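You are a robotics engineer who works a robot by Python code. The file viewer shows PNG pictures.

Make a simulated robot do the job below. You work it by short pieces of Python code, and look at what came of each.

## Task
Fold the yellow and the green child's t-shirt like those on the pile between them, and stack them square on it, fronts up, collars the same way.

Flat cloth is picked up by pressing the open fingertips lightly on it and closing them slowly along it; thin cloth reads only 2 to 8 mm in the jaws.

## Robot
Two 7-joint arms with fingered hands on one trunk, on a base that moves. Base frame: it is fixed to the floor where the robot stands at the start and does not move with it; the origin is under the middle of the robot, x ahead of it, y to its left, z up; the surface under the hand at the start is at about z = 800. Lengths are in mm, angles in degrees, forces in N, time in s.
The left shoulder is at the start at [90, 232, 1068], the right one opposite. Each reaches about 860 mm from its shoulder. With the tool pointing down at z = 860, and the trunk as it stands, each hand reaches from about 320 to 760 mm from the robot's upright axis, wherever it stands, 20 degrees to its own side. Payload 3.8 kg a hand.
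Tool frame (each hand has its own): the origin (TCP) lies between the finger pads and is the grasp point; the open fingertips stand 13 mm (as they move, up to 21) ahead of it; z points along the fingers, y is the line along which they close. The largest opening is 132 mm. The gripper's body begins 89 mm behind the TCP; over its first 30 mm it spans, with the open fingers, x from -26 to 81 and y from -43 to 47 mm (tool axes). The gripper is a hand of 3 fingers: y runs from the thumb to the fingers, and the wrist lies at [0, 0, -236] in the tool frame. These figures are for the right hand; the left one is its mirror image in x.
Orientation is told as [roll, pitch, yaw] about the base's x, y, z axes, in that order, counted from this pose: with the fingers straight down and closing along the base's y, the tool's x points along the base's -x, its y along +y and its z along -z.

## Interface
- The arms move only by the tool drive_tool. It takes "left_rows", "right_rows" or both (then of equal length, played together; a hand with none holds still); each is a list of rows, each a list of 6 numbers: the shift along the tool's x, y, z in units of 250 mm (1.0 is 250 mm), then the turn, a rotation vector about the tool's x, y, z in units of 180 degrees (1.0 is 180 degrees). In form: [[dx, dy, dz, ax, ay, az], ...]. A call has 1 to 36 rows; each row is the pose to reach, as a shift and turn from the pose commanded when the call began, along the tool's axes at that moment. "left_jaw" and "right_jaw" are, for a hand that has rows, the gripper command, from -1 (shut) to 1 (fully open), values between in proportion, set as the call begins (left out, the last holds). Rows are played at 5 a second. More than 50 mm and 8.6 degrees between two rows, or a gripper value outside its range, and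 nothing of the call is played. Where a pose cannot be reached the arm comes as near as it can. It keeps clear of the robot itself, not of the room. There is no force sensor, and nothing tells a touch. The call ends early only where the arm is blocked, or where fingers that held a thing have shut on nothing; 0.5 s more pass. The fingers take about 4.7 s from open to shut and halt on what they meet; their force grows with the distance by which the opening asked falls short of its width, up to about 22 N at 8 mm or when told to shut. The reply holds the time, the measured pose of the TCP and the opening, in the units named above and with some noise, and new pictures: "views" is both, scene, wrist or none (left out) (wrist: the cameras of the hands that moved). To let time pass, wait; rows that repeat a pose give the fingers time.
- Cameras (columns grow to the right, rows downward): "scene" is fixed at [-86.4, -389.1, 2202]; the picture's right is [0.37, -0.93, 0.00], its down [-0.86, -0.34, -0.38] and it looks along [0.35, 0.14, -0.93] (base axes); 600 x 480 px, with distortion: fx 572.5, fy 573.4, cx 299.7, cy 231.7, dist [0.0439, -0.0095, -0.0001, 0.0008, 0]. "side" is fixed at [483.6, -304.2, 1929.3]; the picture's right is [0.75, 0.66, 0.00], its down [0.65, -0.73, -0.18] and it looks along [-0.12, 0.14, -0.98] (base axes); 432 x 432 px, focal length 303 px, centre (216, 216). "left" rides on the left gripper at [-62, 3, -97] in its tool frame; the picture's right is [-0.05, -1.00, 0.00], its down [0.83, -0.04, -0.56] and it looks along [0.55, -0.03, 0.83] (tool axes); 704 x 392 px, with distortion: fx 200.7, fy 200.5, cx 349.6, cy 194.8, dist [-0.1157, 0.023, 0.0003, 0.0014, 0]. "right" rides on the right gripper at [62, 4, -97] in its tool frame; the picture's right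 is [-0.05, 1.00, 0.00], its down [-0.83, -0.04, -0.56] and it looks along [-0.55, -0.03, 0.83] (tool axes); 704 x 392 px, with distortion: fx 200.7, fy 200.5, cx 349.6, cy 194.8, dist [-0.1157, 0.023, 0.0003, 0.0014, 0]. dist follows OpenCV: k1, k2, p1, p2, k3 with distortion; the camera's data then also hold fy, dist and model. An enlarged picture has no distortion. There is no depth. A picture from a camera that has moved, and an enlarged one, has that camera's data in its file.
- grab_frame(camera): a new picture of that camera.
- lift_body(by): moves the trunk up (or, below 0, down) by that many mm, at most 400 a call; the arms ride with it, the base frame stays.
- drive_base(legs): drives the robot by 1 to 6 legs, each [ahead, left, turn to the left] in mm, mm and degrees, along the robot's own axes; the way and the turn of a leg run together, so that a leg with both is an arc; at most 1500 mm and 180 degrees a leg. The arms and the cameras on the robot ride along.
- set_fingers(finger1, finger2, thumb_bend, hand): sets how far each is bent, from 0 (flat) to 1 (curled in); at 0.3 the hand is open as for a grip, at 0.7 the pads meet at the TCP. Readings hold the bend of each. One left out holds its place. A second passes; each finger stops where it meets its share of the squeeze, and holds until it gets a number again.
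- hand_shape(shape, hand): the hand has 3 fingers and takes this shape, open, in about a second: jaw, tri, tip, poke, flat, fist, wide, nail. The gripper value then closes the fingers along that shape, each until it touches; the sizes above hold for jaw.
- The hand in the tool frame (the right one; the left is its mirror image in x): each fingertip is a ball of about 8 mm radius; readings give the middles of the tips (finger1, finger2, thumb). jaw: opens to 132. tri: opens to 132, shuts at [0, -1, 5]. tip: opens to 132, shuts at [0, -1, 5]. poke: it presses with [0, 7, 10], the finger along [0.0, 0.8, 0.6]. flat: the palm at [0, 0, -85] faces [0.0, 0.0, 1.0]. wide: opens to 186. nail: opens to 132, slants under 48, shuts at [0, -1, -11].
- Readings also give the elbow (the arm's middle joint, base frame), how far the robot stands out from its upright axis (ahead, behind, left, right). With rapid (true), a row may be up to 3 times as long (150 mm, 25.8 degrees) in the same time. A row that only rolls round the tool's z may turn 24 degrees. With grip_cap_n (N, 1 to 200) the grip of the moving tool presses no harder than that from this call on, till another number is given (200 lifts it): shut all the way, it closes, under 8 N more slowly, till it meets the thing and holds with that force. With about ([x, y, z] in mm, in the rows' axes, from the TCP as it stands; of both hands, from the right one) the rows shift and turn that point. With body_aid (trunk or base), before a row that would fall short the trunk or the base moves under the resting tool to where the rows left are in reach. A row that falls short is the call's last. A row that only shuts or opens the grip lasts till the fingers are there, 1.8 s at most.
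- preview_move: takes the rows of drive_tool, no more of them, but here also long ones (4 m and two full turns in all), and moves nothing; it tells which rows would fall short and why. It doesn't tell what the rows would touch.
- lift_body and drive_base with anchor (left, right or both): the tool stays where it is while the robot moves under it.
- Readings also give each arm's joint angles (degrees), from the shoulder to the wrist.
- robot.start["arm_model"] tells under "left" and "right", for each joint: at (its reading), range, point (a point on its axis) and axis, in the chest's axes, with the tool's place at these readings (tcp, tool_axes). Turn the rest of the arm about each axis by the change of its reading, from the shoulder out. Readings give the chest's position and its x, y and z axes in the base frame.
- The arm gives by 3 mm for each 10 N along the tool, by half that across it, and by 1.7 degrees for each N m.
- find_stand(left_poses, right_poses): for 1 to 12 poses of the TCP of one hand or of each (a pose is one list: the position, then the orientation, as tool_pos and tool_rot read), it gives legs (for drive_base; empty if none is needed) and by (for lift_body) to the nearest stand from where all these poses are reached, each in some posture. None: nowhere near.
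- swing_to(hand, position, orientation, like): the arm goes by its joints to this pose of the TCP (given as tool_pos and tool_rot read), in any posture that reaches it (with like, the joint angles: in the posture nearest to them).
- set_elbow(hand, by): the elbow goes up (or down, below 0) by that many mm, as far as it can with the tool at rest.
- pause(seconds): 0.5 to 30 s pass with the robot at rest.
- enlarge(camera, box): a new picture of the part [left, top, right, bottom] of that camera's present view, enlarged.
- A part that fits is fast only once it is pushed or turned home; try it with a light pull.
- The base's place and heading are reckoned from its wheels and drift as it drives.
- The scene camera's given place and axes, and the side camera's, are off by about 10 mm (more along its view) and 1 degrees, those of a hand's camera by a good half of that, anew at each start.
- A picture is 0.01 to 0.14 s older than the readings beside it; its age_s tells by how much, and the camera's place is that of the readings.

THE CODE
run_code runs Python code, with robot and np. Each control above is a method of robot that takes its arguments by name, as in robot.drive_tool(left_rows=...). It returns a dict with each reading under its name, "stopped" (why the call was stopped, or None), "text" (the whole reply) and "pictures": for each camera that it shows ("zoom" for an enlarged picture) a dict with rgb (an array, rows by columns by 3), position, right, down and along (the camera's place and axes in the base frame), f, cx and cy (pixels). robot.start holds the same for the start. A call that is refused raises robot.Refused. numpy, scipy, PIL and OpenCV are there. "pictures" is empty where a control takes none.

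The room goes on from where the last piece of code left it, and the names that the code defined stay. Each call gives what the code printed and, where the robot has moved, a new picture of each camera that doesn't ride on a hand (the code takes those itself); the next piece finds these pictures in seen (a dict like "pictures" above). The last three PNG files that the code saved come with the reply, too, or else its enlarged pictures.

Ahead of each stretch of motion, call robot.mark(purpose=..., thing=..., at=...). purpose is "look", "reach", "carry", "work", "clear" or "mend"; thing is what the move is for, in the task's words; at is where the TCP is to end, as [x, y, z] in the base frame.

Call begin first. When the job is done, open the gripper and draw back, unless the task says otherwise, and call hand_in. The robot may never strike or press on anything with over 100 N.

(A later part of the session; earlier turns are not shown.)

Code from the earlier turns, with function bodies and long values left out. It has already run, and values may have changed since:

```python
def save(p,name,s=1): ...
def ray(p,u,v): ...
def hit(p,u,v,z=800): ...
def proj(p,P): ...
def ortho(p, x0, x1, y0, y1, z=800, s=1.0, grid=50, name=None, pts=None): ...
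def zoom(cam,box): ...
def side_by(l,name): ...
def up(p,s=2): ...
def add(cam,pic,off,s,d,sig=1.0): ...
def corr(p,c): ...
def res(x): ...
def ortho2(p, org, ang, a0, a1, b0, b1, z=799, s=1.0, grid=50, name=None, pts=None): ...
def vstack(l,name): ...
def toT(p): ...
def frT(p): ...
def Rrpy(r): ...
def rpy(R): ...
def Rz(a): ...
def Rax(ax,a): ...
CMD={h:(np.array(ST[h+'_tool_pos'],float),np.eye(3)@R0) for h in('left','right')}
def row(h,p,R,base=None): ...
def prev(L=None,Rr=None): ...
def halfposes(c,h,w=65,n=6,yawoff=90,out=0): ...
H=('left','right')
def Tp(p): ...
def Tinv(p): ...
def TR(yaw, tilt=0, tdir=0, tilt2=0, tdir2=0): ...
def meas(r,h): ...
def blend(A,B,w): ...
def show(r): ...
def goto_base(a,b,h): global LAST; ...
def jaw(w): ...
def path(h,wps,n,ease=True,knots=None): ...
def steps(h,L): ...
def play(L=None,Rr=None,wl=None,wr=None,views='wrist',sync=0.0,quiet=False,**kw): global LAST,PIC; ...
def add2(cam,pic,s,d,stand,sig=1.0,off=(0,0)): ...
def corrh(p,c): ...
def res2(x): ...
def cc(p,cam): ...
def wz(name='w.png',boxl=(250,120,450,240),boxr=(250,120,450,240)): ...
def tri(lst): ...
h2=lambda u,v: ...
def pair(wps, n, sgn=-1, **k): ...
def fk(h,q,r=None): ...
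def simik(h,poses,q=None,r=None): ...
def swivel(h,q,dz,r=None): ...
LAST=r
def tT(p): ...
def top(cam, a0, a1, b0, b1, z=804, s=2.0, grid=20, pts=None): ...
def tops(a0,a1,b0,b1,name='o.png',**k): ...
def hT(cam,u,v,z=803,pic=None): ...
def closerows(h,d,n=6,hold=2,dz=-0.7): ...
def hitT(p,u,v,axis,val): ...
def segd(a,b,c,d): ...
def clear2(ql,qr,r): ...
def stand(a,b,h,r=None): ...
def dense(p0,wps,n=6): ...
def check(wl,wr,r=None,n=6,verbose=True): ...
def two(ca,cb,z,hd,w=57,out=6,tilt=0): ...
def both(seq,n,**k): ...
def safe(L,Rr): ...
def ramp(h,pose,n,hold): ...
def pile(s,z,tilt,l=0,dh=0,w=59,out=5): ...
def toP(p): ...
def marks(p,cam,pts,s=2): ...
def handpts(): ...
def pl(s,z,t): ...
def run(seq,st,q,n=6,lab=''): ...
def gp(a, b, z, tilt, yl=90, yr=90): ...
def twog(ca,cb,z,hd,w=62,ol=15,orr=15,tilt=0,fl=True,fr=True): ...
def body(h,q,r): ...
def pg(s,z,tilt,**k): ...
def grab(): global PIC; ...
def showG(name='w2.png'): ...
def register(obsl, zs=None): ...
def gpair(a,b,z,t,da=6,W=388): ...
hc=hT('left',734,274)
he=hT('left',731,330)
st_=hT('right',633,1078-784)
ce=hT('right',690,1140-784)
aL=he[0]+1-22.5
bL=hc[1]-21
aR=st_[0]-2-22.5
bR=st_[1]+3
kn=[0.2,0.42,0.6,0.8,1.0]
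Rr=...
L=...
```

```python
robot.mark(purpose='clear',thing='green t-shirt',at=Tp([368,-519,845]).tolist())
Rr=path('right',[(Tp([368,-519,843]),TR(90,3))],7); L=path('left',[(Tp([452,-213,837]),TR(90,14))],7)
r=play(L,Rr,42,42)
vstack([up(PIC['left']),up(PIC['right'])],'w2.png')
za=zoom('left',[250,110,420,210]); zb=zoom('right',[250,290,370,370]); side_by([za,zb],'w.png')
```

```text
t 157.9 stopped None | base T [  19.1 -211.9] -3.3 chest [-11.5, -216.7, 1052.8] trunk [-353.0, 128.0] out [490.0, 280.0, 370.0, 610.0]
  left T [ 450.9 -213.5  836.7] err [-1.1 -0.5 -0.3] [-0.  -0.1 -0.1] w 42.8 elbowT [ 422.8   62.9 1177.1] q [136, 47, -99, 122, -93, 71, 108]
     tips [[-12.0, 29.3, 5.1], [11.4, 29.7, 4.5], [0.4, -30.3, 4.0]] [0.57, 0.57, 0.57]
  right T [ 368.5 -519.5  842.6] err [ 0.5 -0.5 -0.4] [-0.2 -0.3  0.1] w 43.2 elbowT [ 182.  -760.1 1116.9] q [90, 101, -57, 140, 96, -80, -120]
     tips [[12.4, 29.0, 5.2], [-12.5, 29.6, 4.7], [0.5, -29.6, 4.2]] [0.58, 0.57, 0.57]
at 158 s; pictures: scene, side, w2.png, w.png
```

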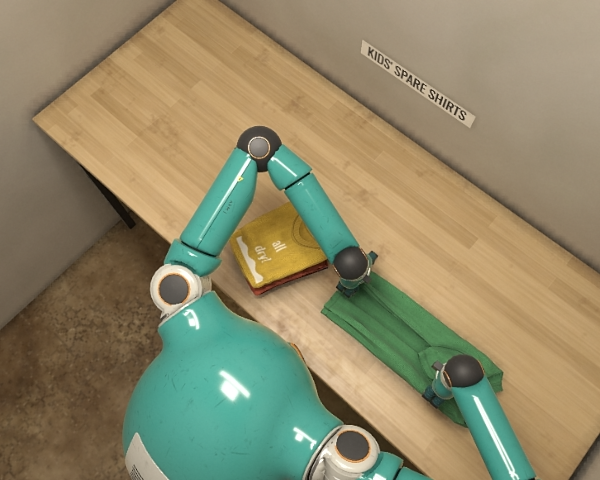

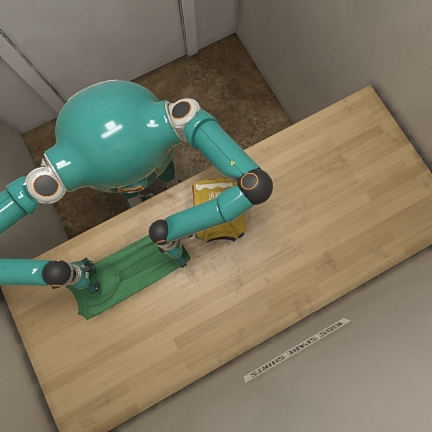

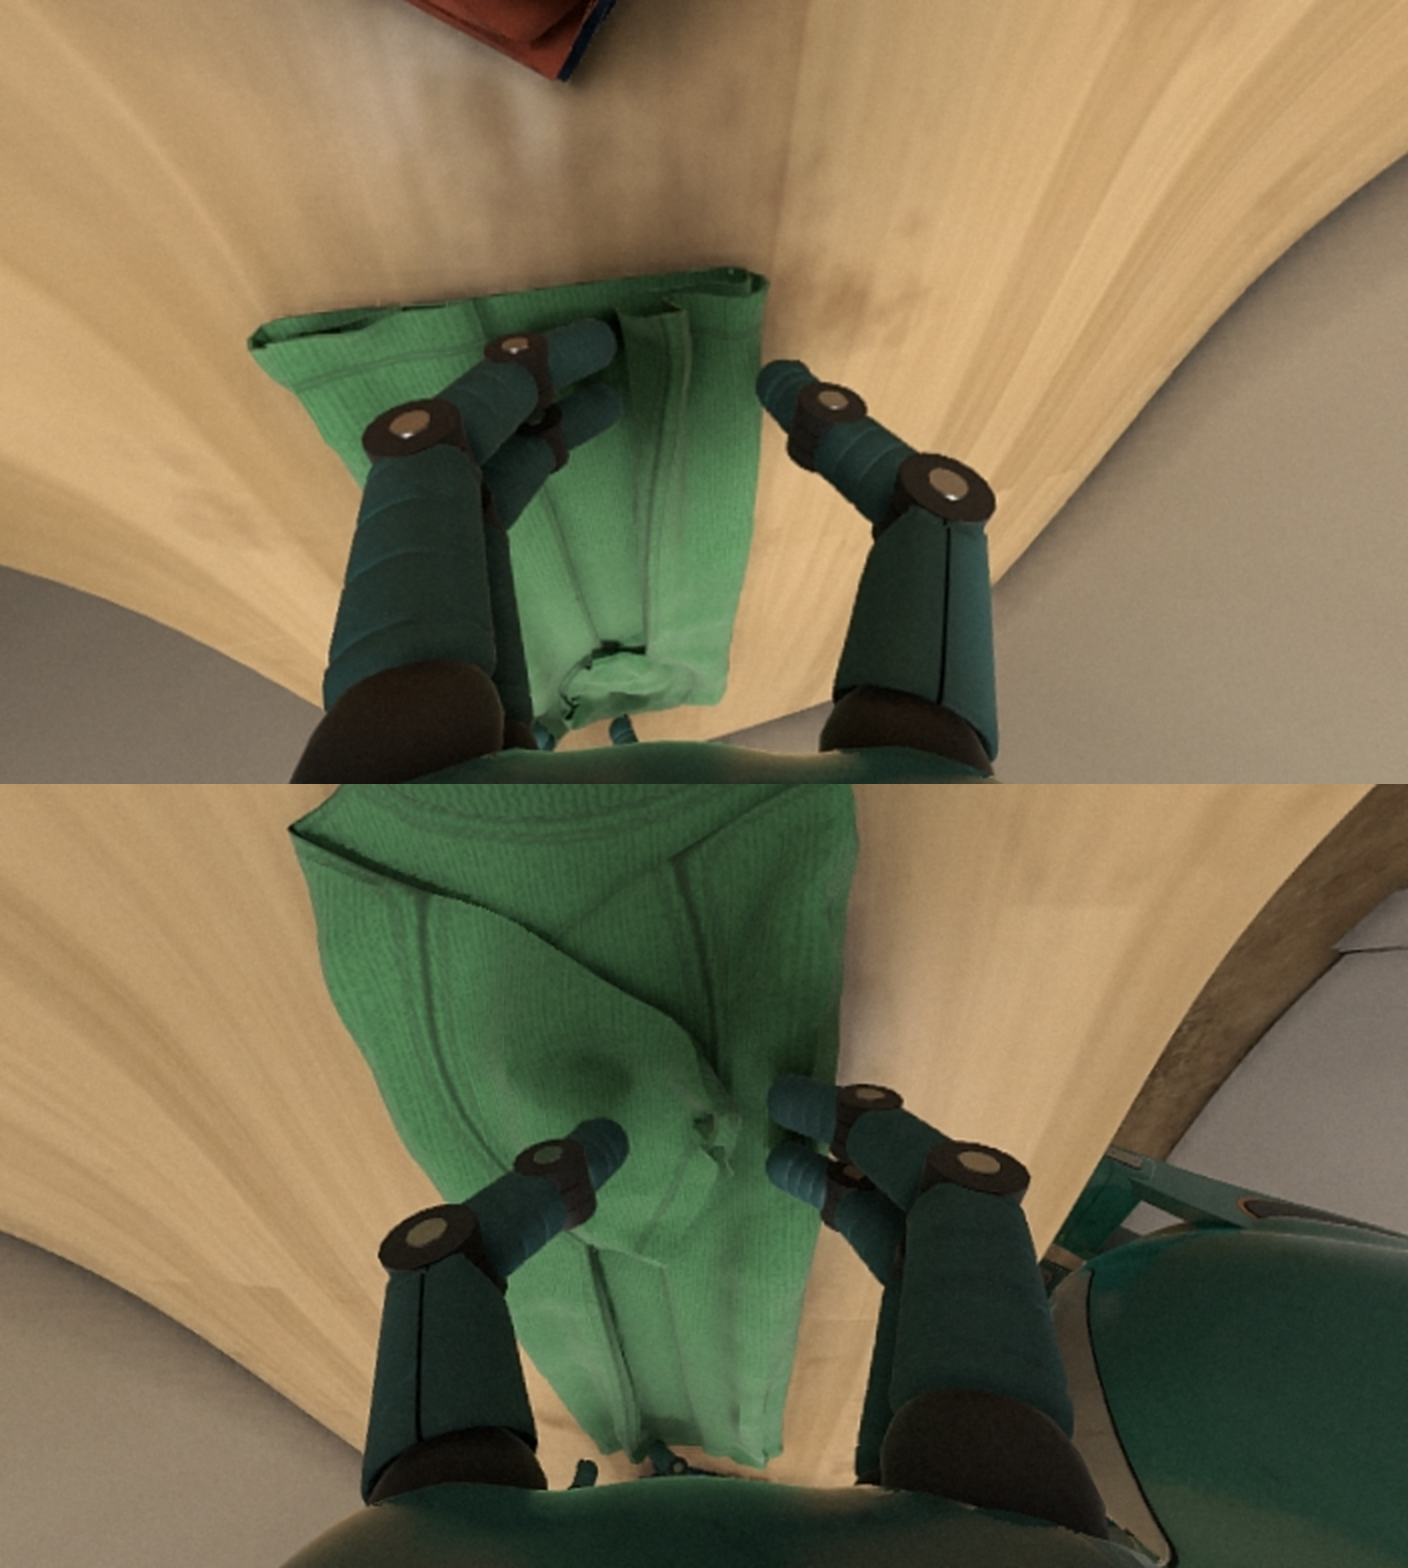

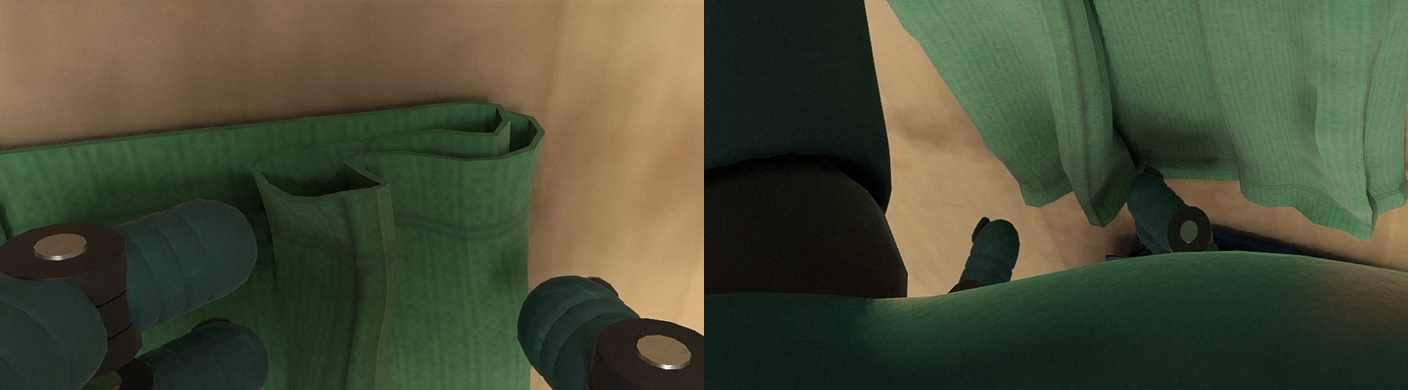

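```python
robot.mark(purpose='work',thing='green t-shirt',at=Tp([392,-216,832]).tolist())
L=path('left',[(Tp([449,-215,834]),TR(90,1)),(Tp([440,-217,832]),TR(90,-10)),(Tp([416,-217,832]),TR(90,-12)),(Tp([393,-217,831.5]),TR(90,-12)),(Tp([386,-218,864]),TR(86,-7)),(Tp([395,-222,905]),TR(60,0))],22,ease=False,knots=[0.13,0.27,0.44,0.6,0.76,1])
Rr=path('right',[(Tp([376,-516,885]),TR(88,3)),(Tp([450,-470,915]),TR(55,0)),(Tp([510,-400,915]),TR(15,0))],22)
if safe(L,Rr):
    r=play(L,Rr,None,36)
    vstack([up(PIC['left']),up(PIC['right'])],'w2.png')
    tops(260,620,-690,-150)
```

```text
ok every row is in reach clear (102, 4, 4) elbows 72 -760 [12.2, 5.1, 18.8, 6.1]
t 163.2 stopped None | base T [  19.  -211.9] -3.3 chest [-11.3, -216.6, 1052.0] trunk [-353.0, 128.0] out [550.0, 280.0, 370.0, 480.0]
  left T [ 394.7 -222.6  904.7] err [-0.3 -0.6 -0.3] [ 0.1 -0.1  0.2] w 42.8 elbowT [ 415.5   70.8 1191. ] q [138, 49, -87, 119, -70, 78, 70]
     tips [[-12.0, 29.3, 5.1], [11.4, 29.7, 4.5], [0.4, -30.3, 4.0]] [0.57, 0.57, 0.57]
  right T [ 509.5 -400.1  915.1] err [-0.5 -0.1  0.1] [0.  0.1 0. ] w 36.4 elbowT [ 351.3 -648.9 1099. ] q [113, 65, -63, 104, 99, -99, -42]
     tips [[11.6, 25.9, 4.6], [-12.0, 24.1, 4.9], [-0.2, -27.3, 3.7]] [0.59, 0.59, 0.59]
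at 163 s; pictures: scene, side, w2.png
```

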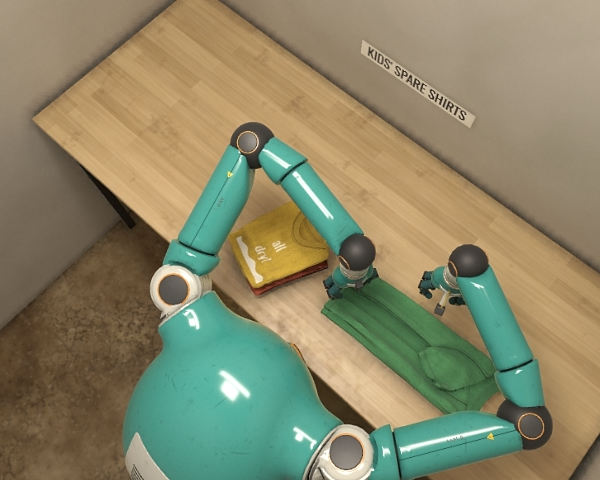

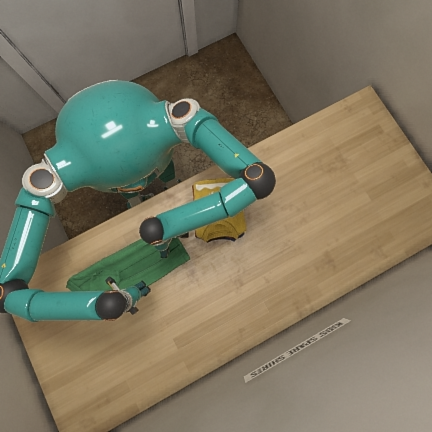

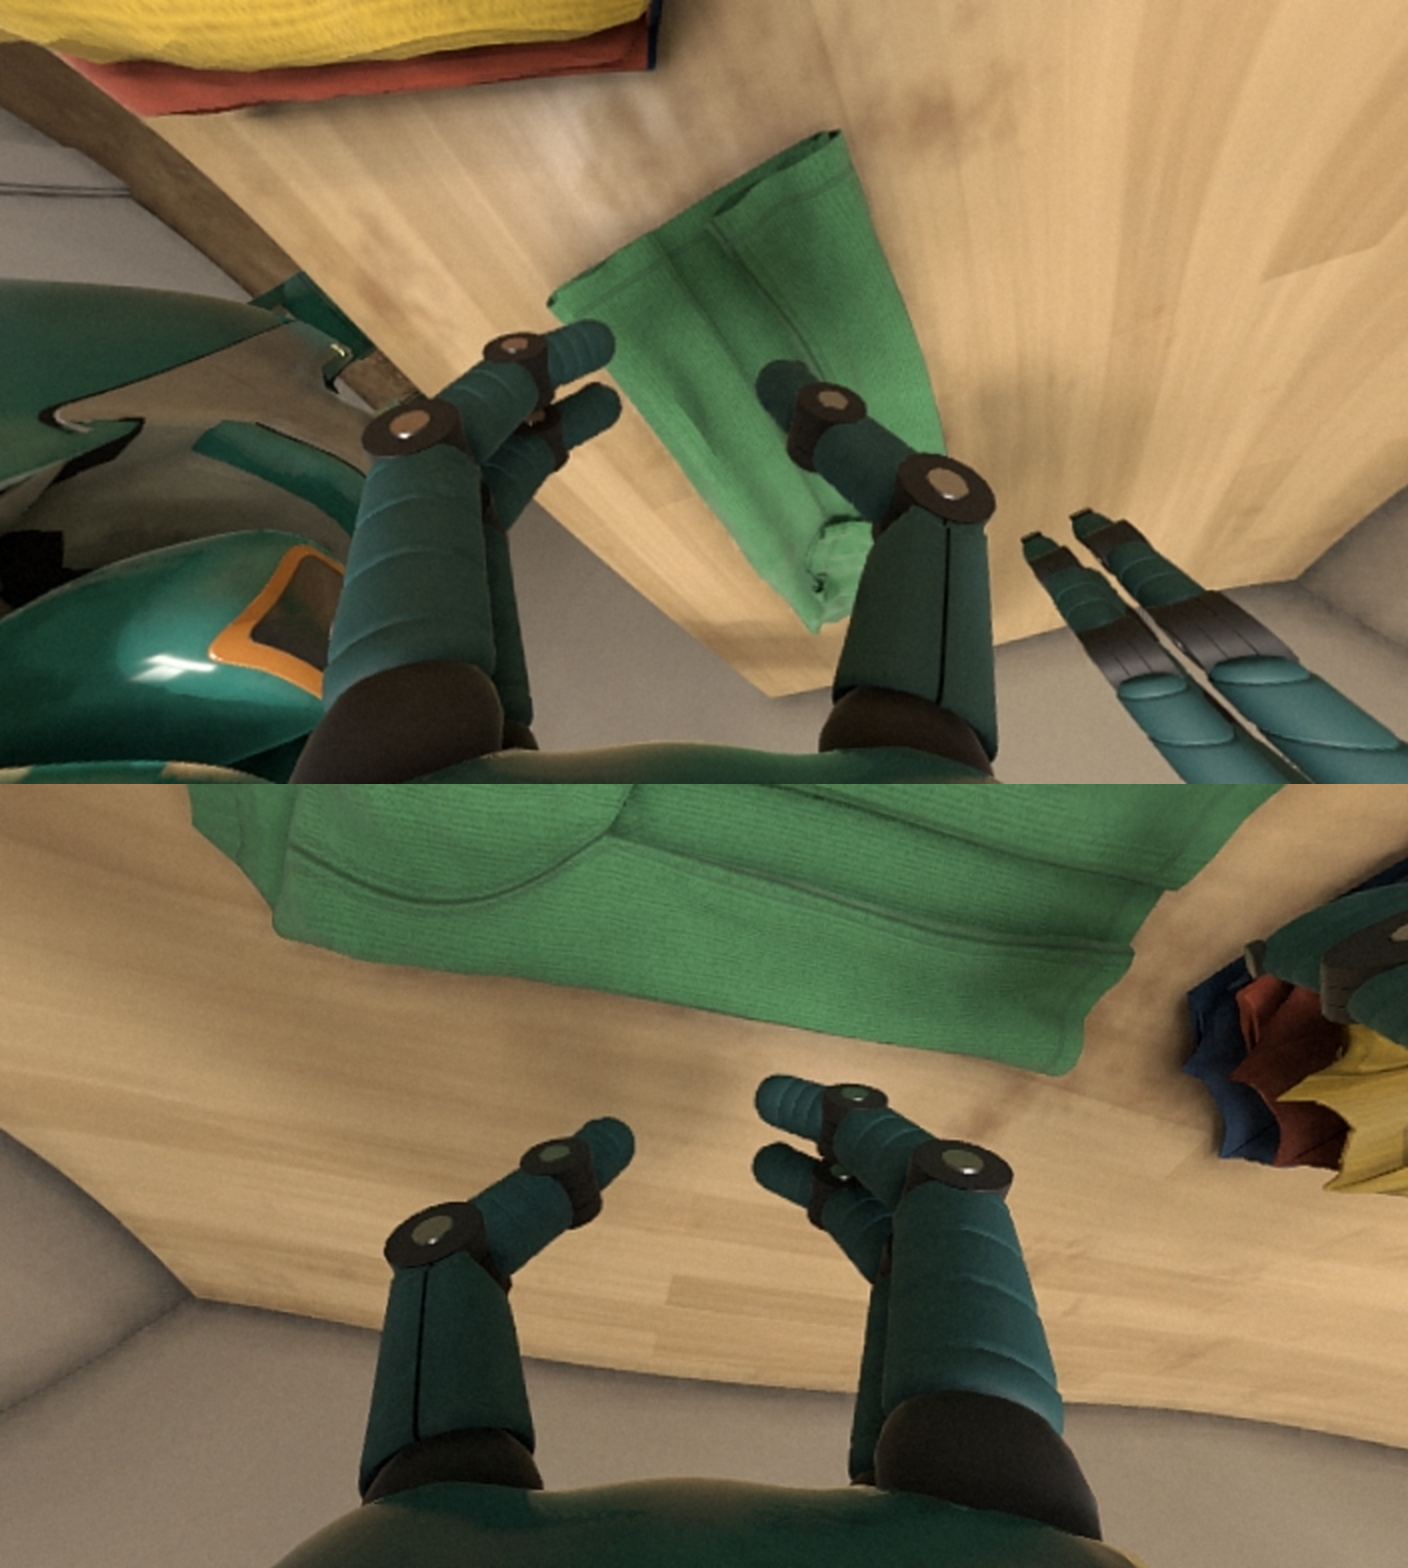

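View /workdir/runs/start0/o.png

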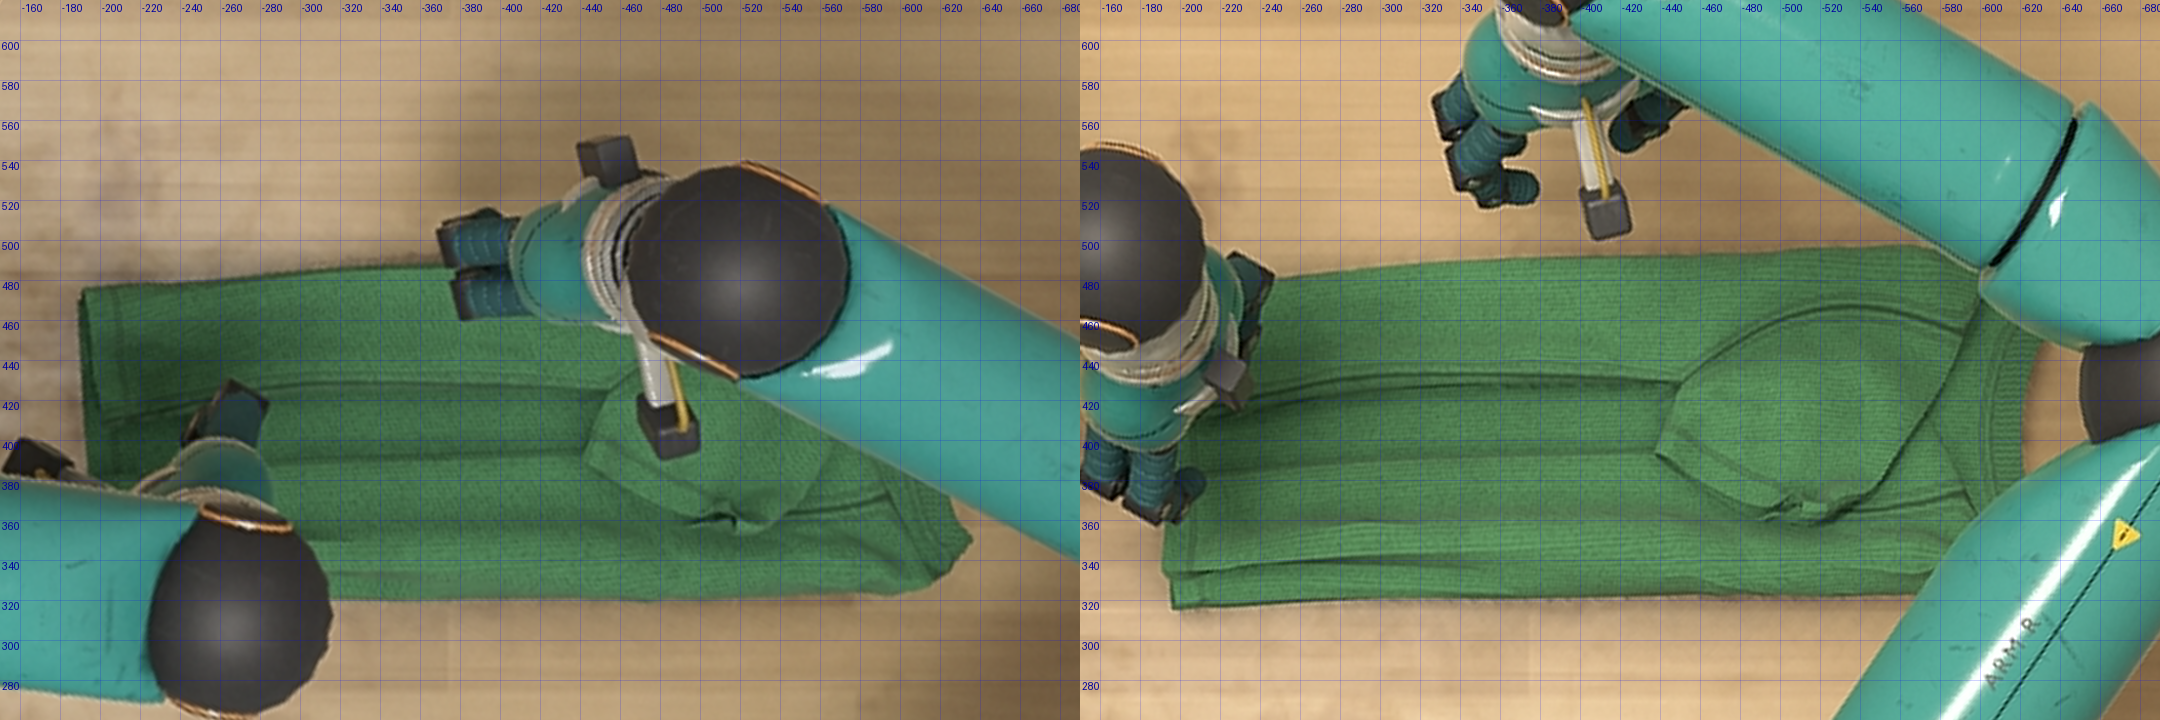

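```python
robot.mark(purpose='reach',thing='green t-shirt',at=Tp([334,-226,820]).tolist())
r=goto_base(-60,-240,5)
for h in H: CMD[h]=(meas(LAST,h)[0],CMD[h][1])
gl=(Tp([333,-227,858]),TR(0,17,0)); gr=(Tp([461,-222,858]),TR(0,15,180))
L=path('left',[(Tp([322,-222,885]),TR(15,15,0)),gl],15,knots=[0.6,1]); Rr=path('right',[(Tp([470,-285,895]),TR(4,14,180)),gr],15,knots=[0.6,1])
ok=safe(L,Rr)
print([clear2(a[0],b[0],LAST) for a,b in zip(simik('left',L),simik('right',Rr))])
```

```text
t 164.6 stopped None | base T [ -61.5 -236.8] 5.0 chest [-91.0, -209.8, 1051.7] trunk [-353.0, 129.0] out [550.0, 280.0, 370.0, 480.0]
  left T [ 314.5 -194.   904.8] err [ 1.3 -0.7 -0.1] [ 0.  -0.1  0.2] w 42.8 elbowT [ 293.1  100.  1191. ] q [138, 49, -87, 119, -70, 78, 70]
     tips [[-12.0, 29.3, 5.1], [11.4, 29.7, 4.5], [0.4, -30.3, 4.0]] [0.57, 0.57, 0.57]
  right T [ 454.4 -353.   915.5] err [ 1.5 -0.4  0.2] [-0.   0.   0.1] w 36.4 elbowT [ 335.7 -621.7 1098.9] q [113, 65, -63, 104, 99, -99, -42]
     tips [[11.6, 25.9, 4.6], [-12.0, 24.1, 4.9], [-0.2, -27.3, 3.7]] [0.59, 0.59, 0.59]
NOT OK every row is in reach clear (24, 5, 5) elbows 97 -618 [6.2, 9.8, 15.6, 4.2]
[(101, 4, 4), (99, 4, 4), (98, 4, 4), (98, 4, 4), (93, 4, 5), (86, 4, 5), (84, 4, 5), (85, 5, 5), (68, 5, 5), (53, 5, 5), (41, 5, 5), (33, 5, 5), (28, 5, 5), (25, 5, 5), (24, 5, 5)]
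at 165 s; pictures: scene, side
```

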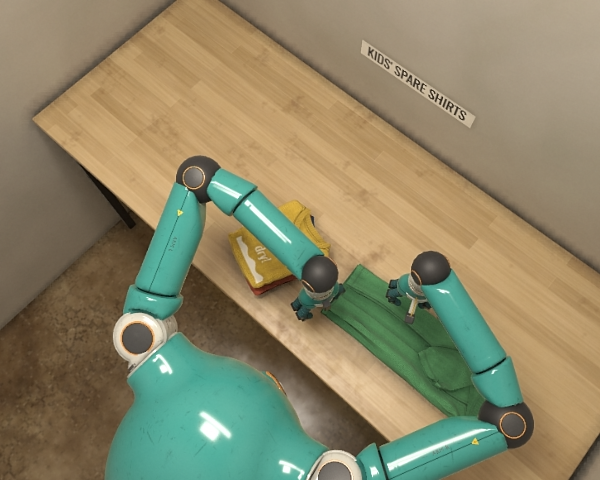

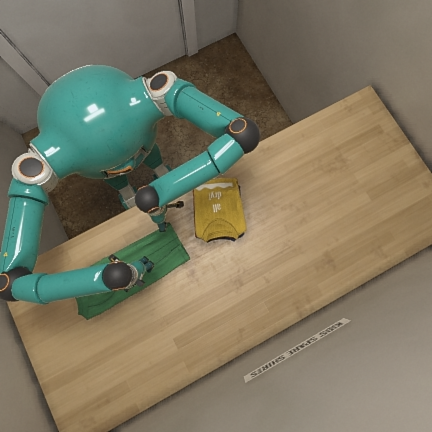

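```python
L=path('left',[(Tp([322,-222,885]),TR(20,14,0)),gl],17,knots=[0.62,1]); Rr=path('right',[(Tp([470,-285,895]),TR(4,14,180)),gr],17,knots=[0.62,1])
if safe(L,Rr):
    r=play(L,Rr,36,36)
    vstack([up(PIC['left']),up(PIC['right'])],'w2.png')
    za=zoom('side',[115,200,215,290]); zb=zoom('scene',[290,230,410,340]); side_by([za,zb],'w.png')
```

```text
ok every row is in reach clear (24, 5, 5) elbows 98 -619 [5.6, 7.6, 13.9, 3.6]
t 168.6 stopped None | base T [ -61.8 -236.9] 5.0 chest [-91.3, -209.8, 1053.0] trunk [-353.0, 129.0] out [640.0, 280.0, 330.0, 340.0]
  left T [ 333.4 -227.4  857.8] err [ 0.4 -0.4 -0.2] [-0.1  0.   0.1] w 36.7 elbowT [ 313.1   54.9 1170.2] q [135, 40, -90, 125, -95, 77, 20]
     tips [[-12.6, 26.1, 4.8], [12.6, 26.1, 5.6], [0.3, -26.7, 3.6]] [0.59, 0.59, 0.58]
  right T [ 461.  -221.7  857.9] err [-0.   0.3 -0.1] [ 0.1 -0.2  0.2] w 36.4 elbowT [ 377.2 -482.9 1063. ] q [114, 38, -70, 75, 103, -100, -22]
     tips [[11.6, 25.9, 4.6], [-12.0, 24.1, 4.9], [-0.2, -27.3, 3.7]] [0.59, 0.59, 0.59]
at 169 s; pictures: scene, side, w2.png, w.png
```

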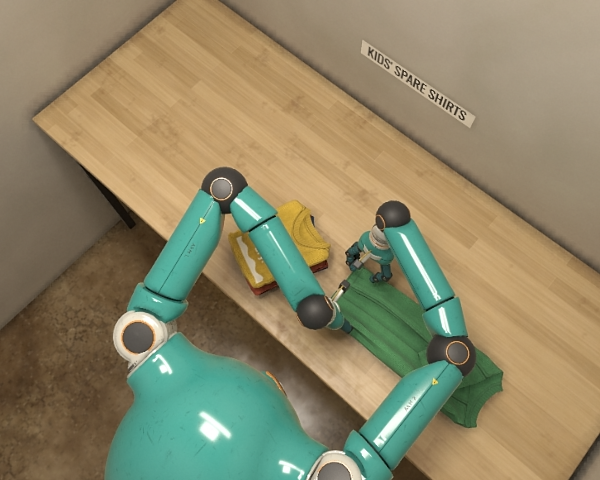

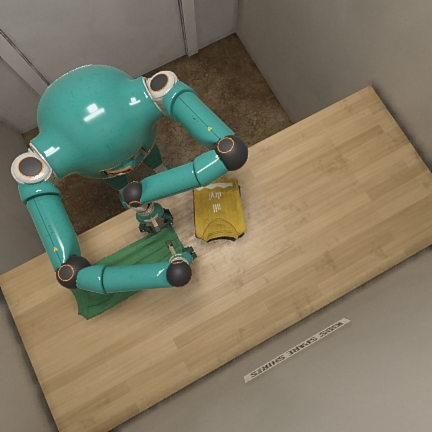

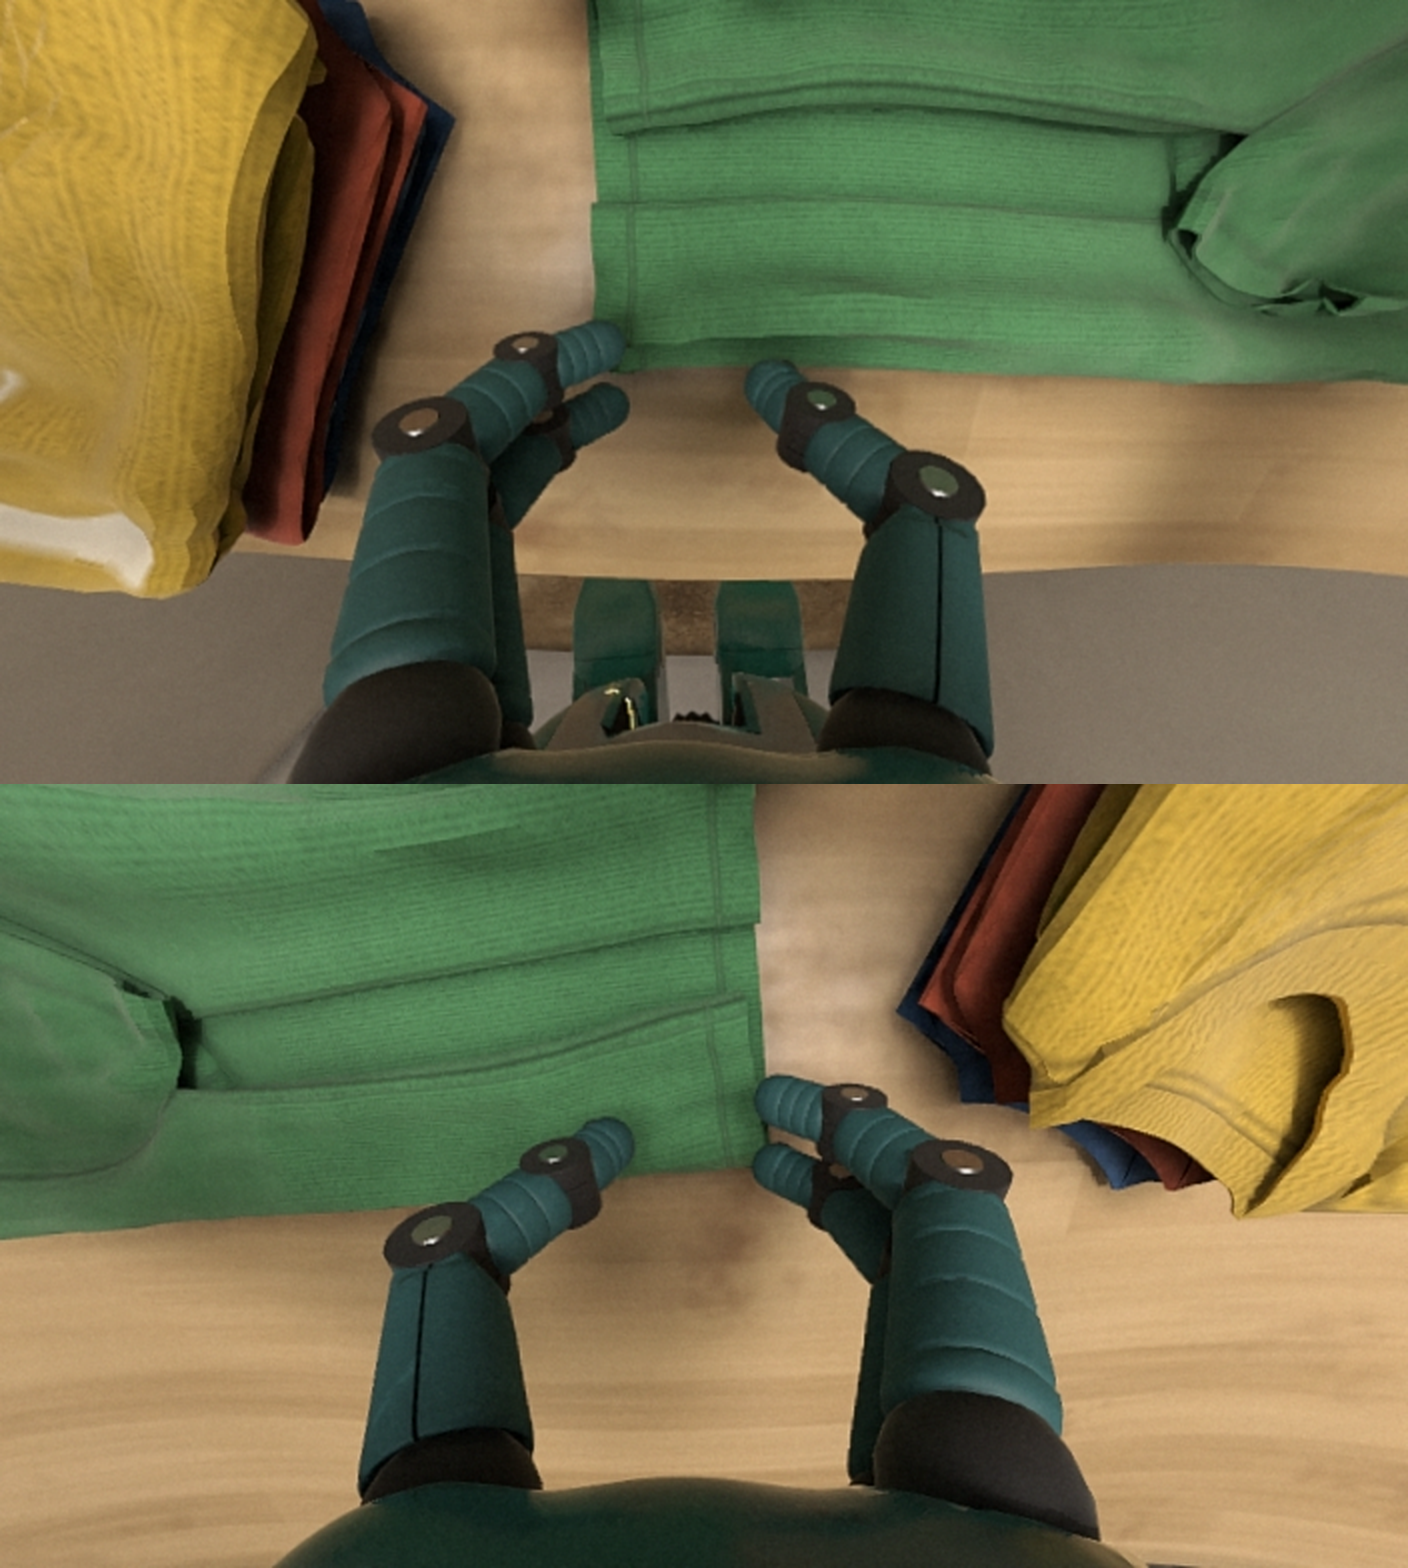

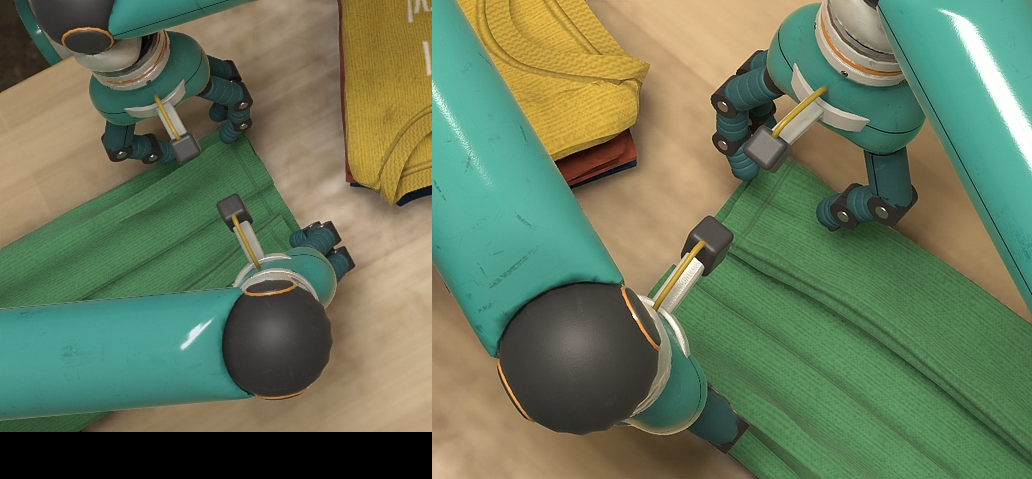

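```python
import inspect
show(LAST)
grab()
tops(230,600,-700,-100,z=803,s=1.6) if 's' in inspect.signature(top).parameters else tops(230,600,-700,-100)
vstack([up(PIC['left']),up(PIC['right'])],'w2.png')
print(hT('left',700,368,805),hT('left',595,300,803),hT('left',607,372,804))
print(hT('right',700,1171-784,805),hT('right',760,1040-784,803),hT('right',768,1166-784,804))
```

```text
t 168.6 stopped None | base T [ -61.8 -236.9] 5.0 chest [-91.3, -209.8, 1053.0] trunk [-353.0, 129.0] out [640.0, 280.0, 330.0, 340.0]
  left T [ 333.4 -227.4  857.8] err [ 0.4 -0.4 -0.2] [-0.1  0.   0.1] w 36.7 elbowT [ 313.1   54.9 1170.2] q [135, 40, -90, 125, -95, 77, 20]
     tips [[-12.6, 26.1, 4.8], [12.6, 26.1, 5.6], [0.3, -26.7, 3.6]] [0.59, 0.59, 0.58]
  right T [ 461.  -221.7  857.9] err [-0.   0.3 -0.1] [ 0.1 -0.2  0.2] w 36.4 elbowT [ 377.2 -482.9 1063. ] q [114, 38, -70, 75, 103, -100, -22]
     tips [[11.6, 25.9, 4.6], [-12.0, 24.1, 4.9], [-0.2, -27.3, 3.7]] [0.59, 0.59, 0.59]
[ 325.6 -234.8  805. ] [ 353.  -189.9  803. ] [ 322.3 -194.5  804. ]
[ 486.6 -222.2  805. ] [ 432.5 -195.5  803. ] [ 486.  -192.2  804. ]
at 169 s; pictures: o.png, w2.png
```

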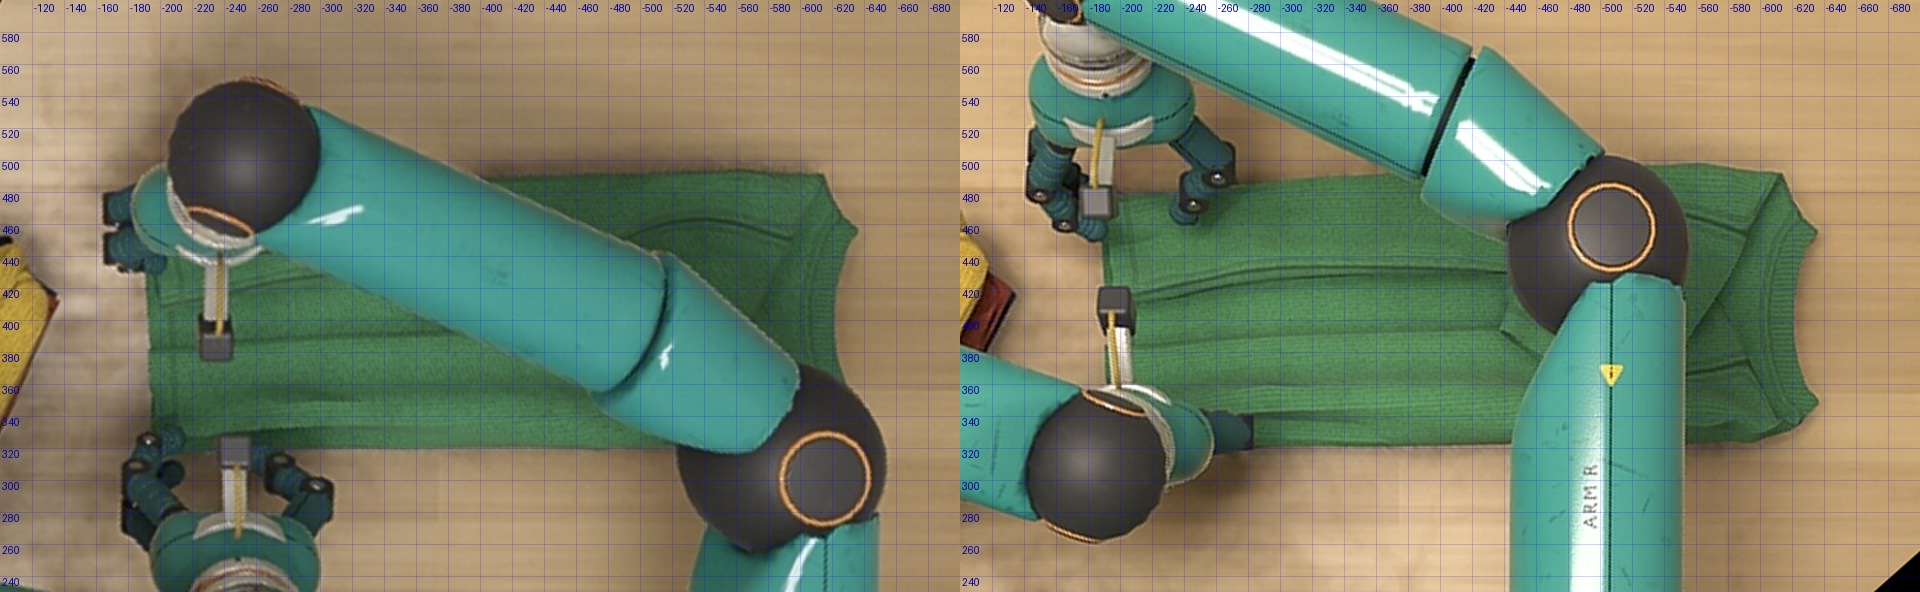

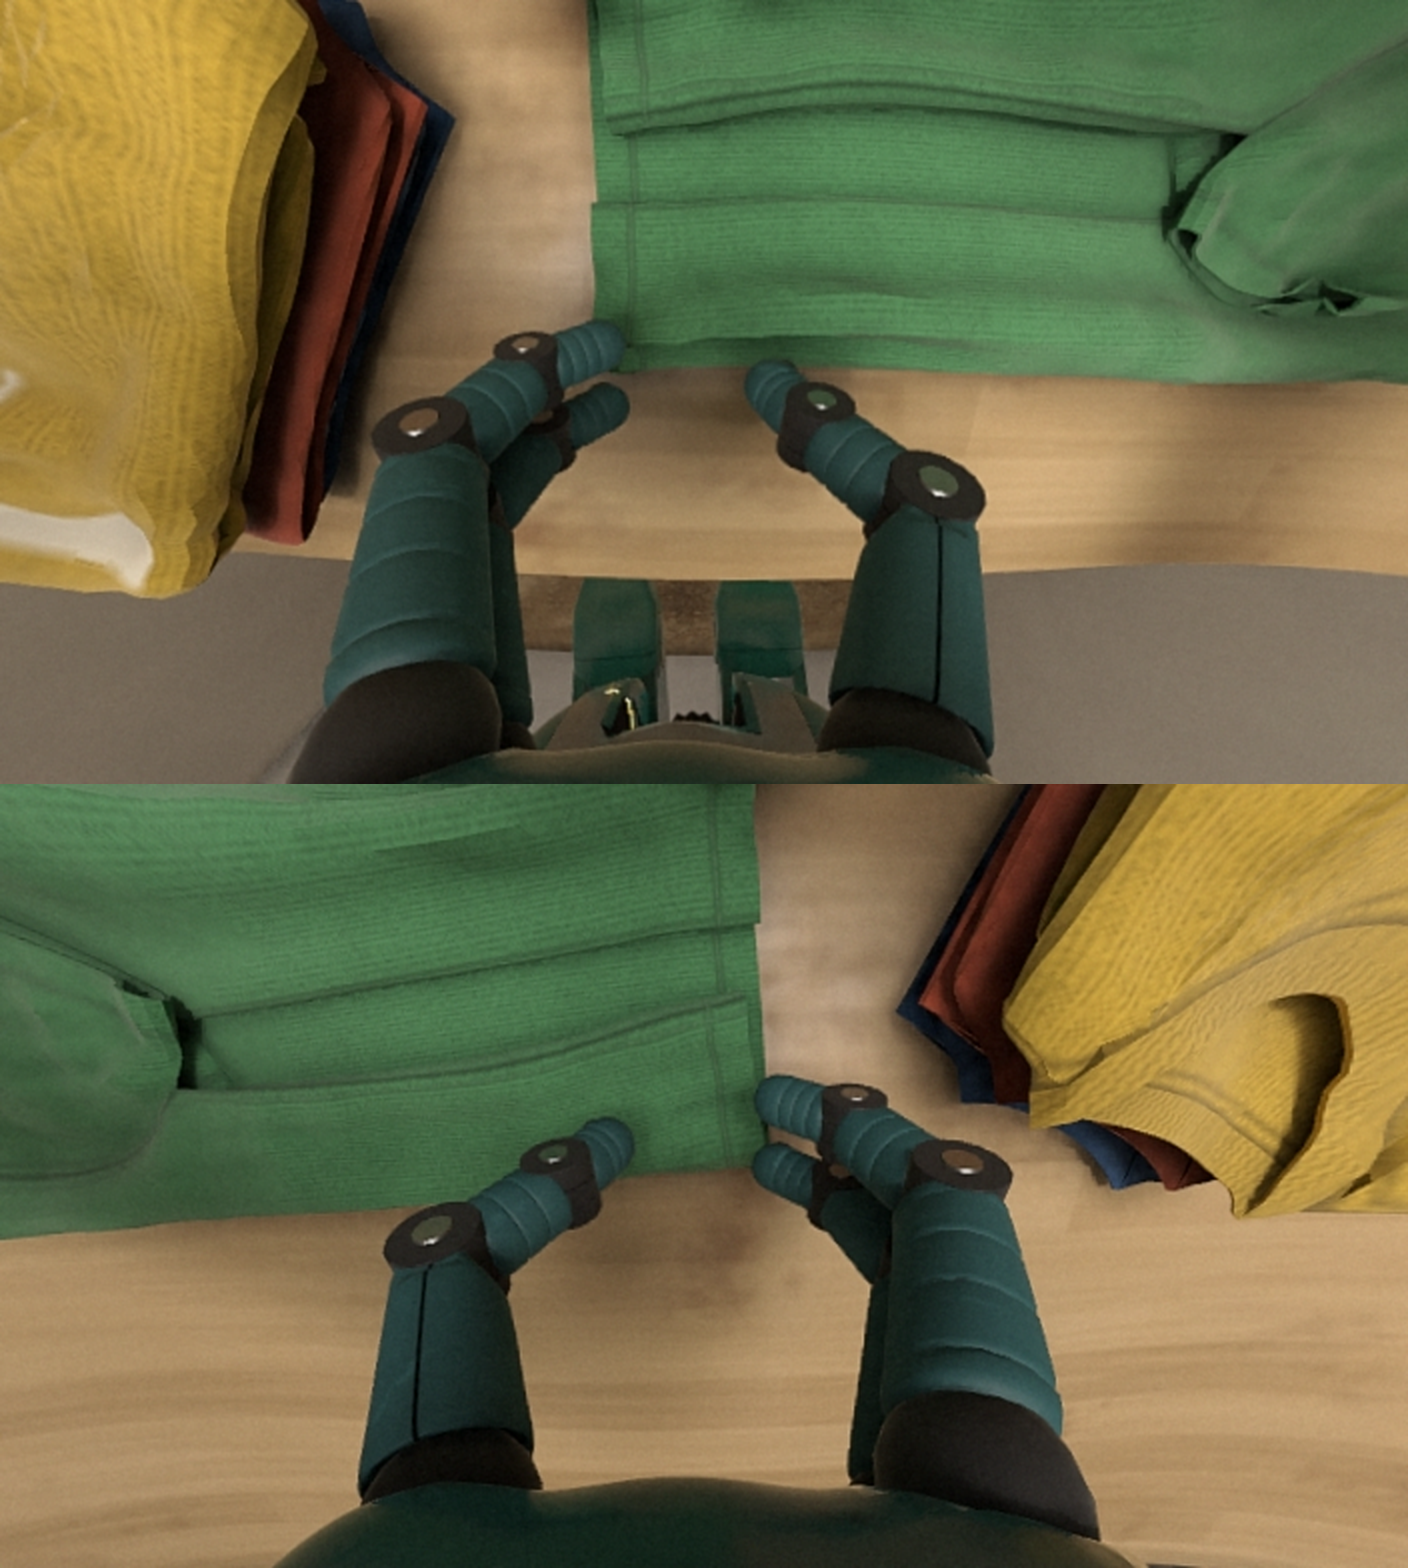

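```python
gl=(Tp([343,-222,816]),TR(0,17,0,4,90)); gr=(Tp([466,-223,816]),TR(0,15,180,4,90))
L,Rr=both([((Tp([342,-222.5,832]),gl[1]),(Tp([465.5,-223,832]),gr[1])),(gl,gr)],6)
ok=safe(L,Rr)
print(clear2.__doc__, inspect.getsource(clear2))
```

```text
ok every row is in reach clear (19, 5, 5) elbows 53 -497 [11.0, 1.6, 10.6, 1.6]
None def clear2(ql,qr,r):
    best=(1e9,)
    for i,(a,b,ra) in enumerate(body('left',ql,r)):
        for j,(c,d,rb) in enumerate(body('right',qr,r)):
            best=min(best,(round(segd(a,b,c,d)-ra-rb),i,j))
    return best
at 169 s; pictures: scene, side
```

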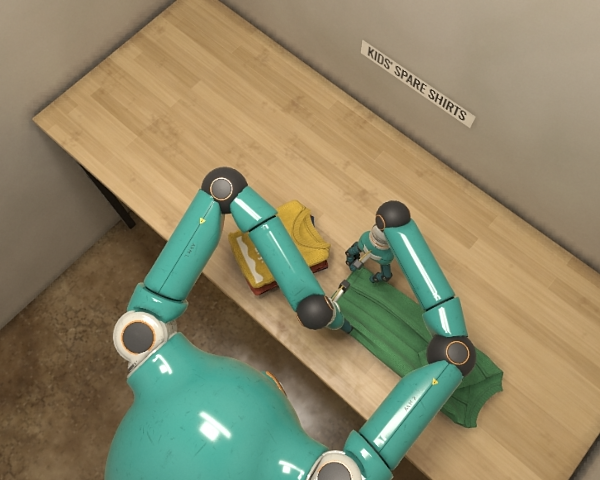

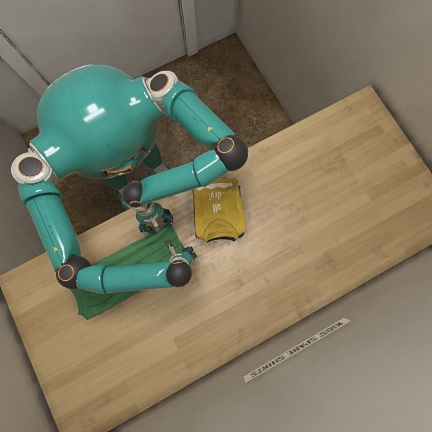

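```python
robot.mark(purpose="reach",thing="green t-shirt",at=[float(v) for v in gl[0]])
r=play(L,Rr)
vstack([up(PIC['left']),up(PIC['right'])],'w2.png')
```

```text
t 170.3 stopped None | base T [ -61.8 -236.9] 5.0 chest [-91.7, -209.9, 1052.5] trunk [-353.0, 129.0] out [640.0, 280.0, 320.0, 360.0]
  left T [ 342.9 -223.   819.2] err [-0.1 -1.   3.2] [-0.3  0.1  0.1] w 35.6 elbowT [ 321.7   38.  1152. ] q [133, 36, -95, 122, -99, 77, 20]
     tips [[-12.6, 26.1, 4.8], [12.6, 26.1, 5.6], [-0.2, -26.1, 3.7]] [0.59, 0.59, 0.59]
  right T [ 465.6 -223.   818.8] err [-0.4  0.   2.8] [ 0.2 -0.1  0.3] w 37.1 elbowT [ 375.5 -497.4 1037. ] q [109, 39, -69, 76, 101, -95, -25]
     tips [[11.6, 25.9, 4.6], [-11.7, 25.6, 5.2], [-0.2, -27.3, 3.7]] [0.59, 0.59, 0.58]
at 170 s; pictures: scene, side, w2.png
```

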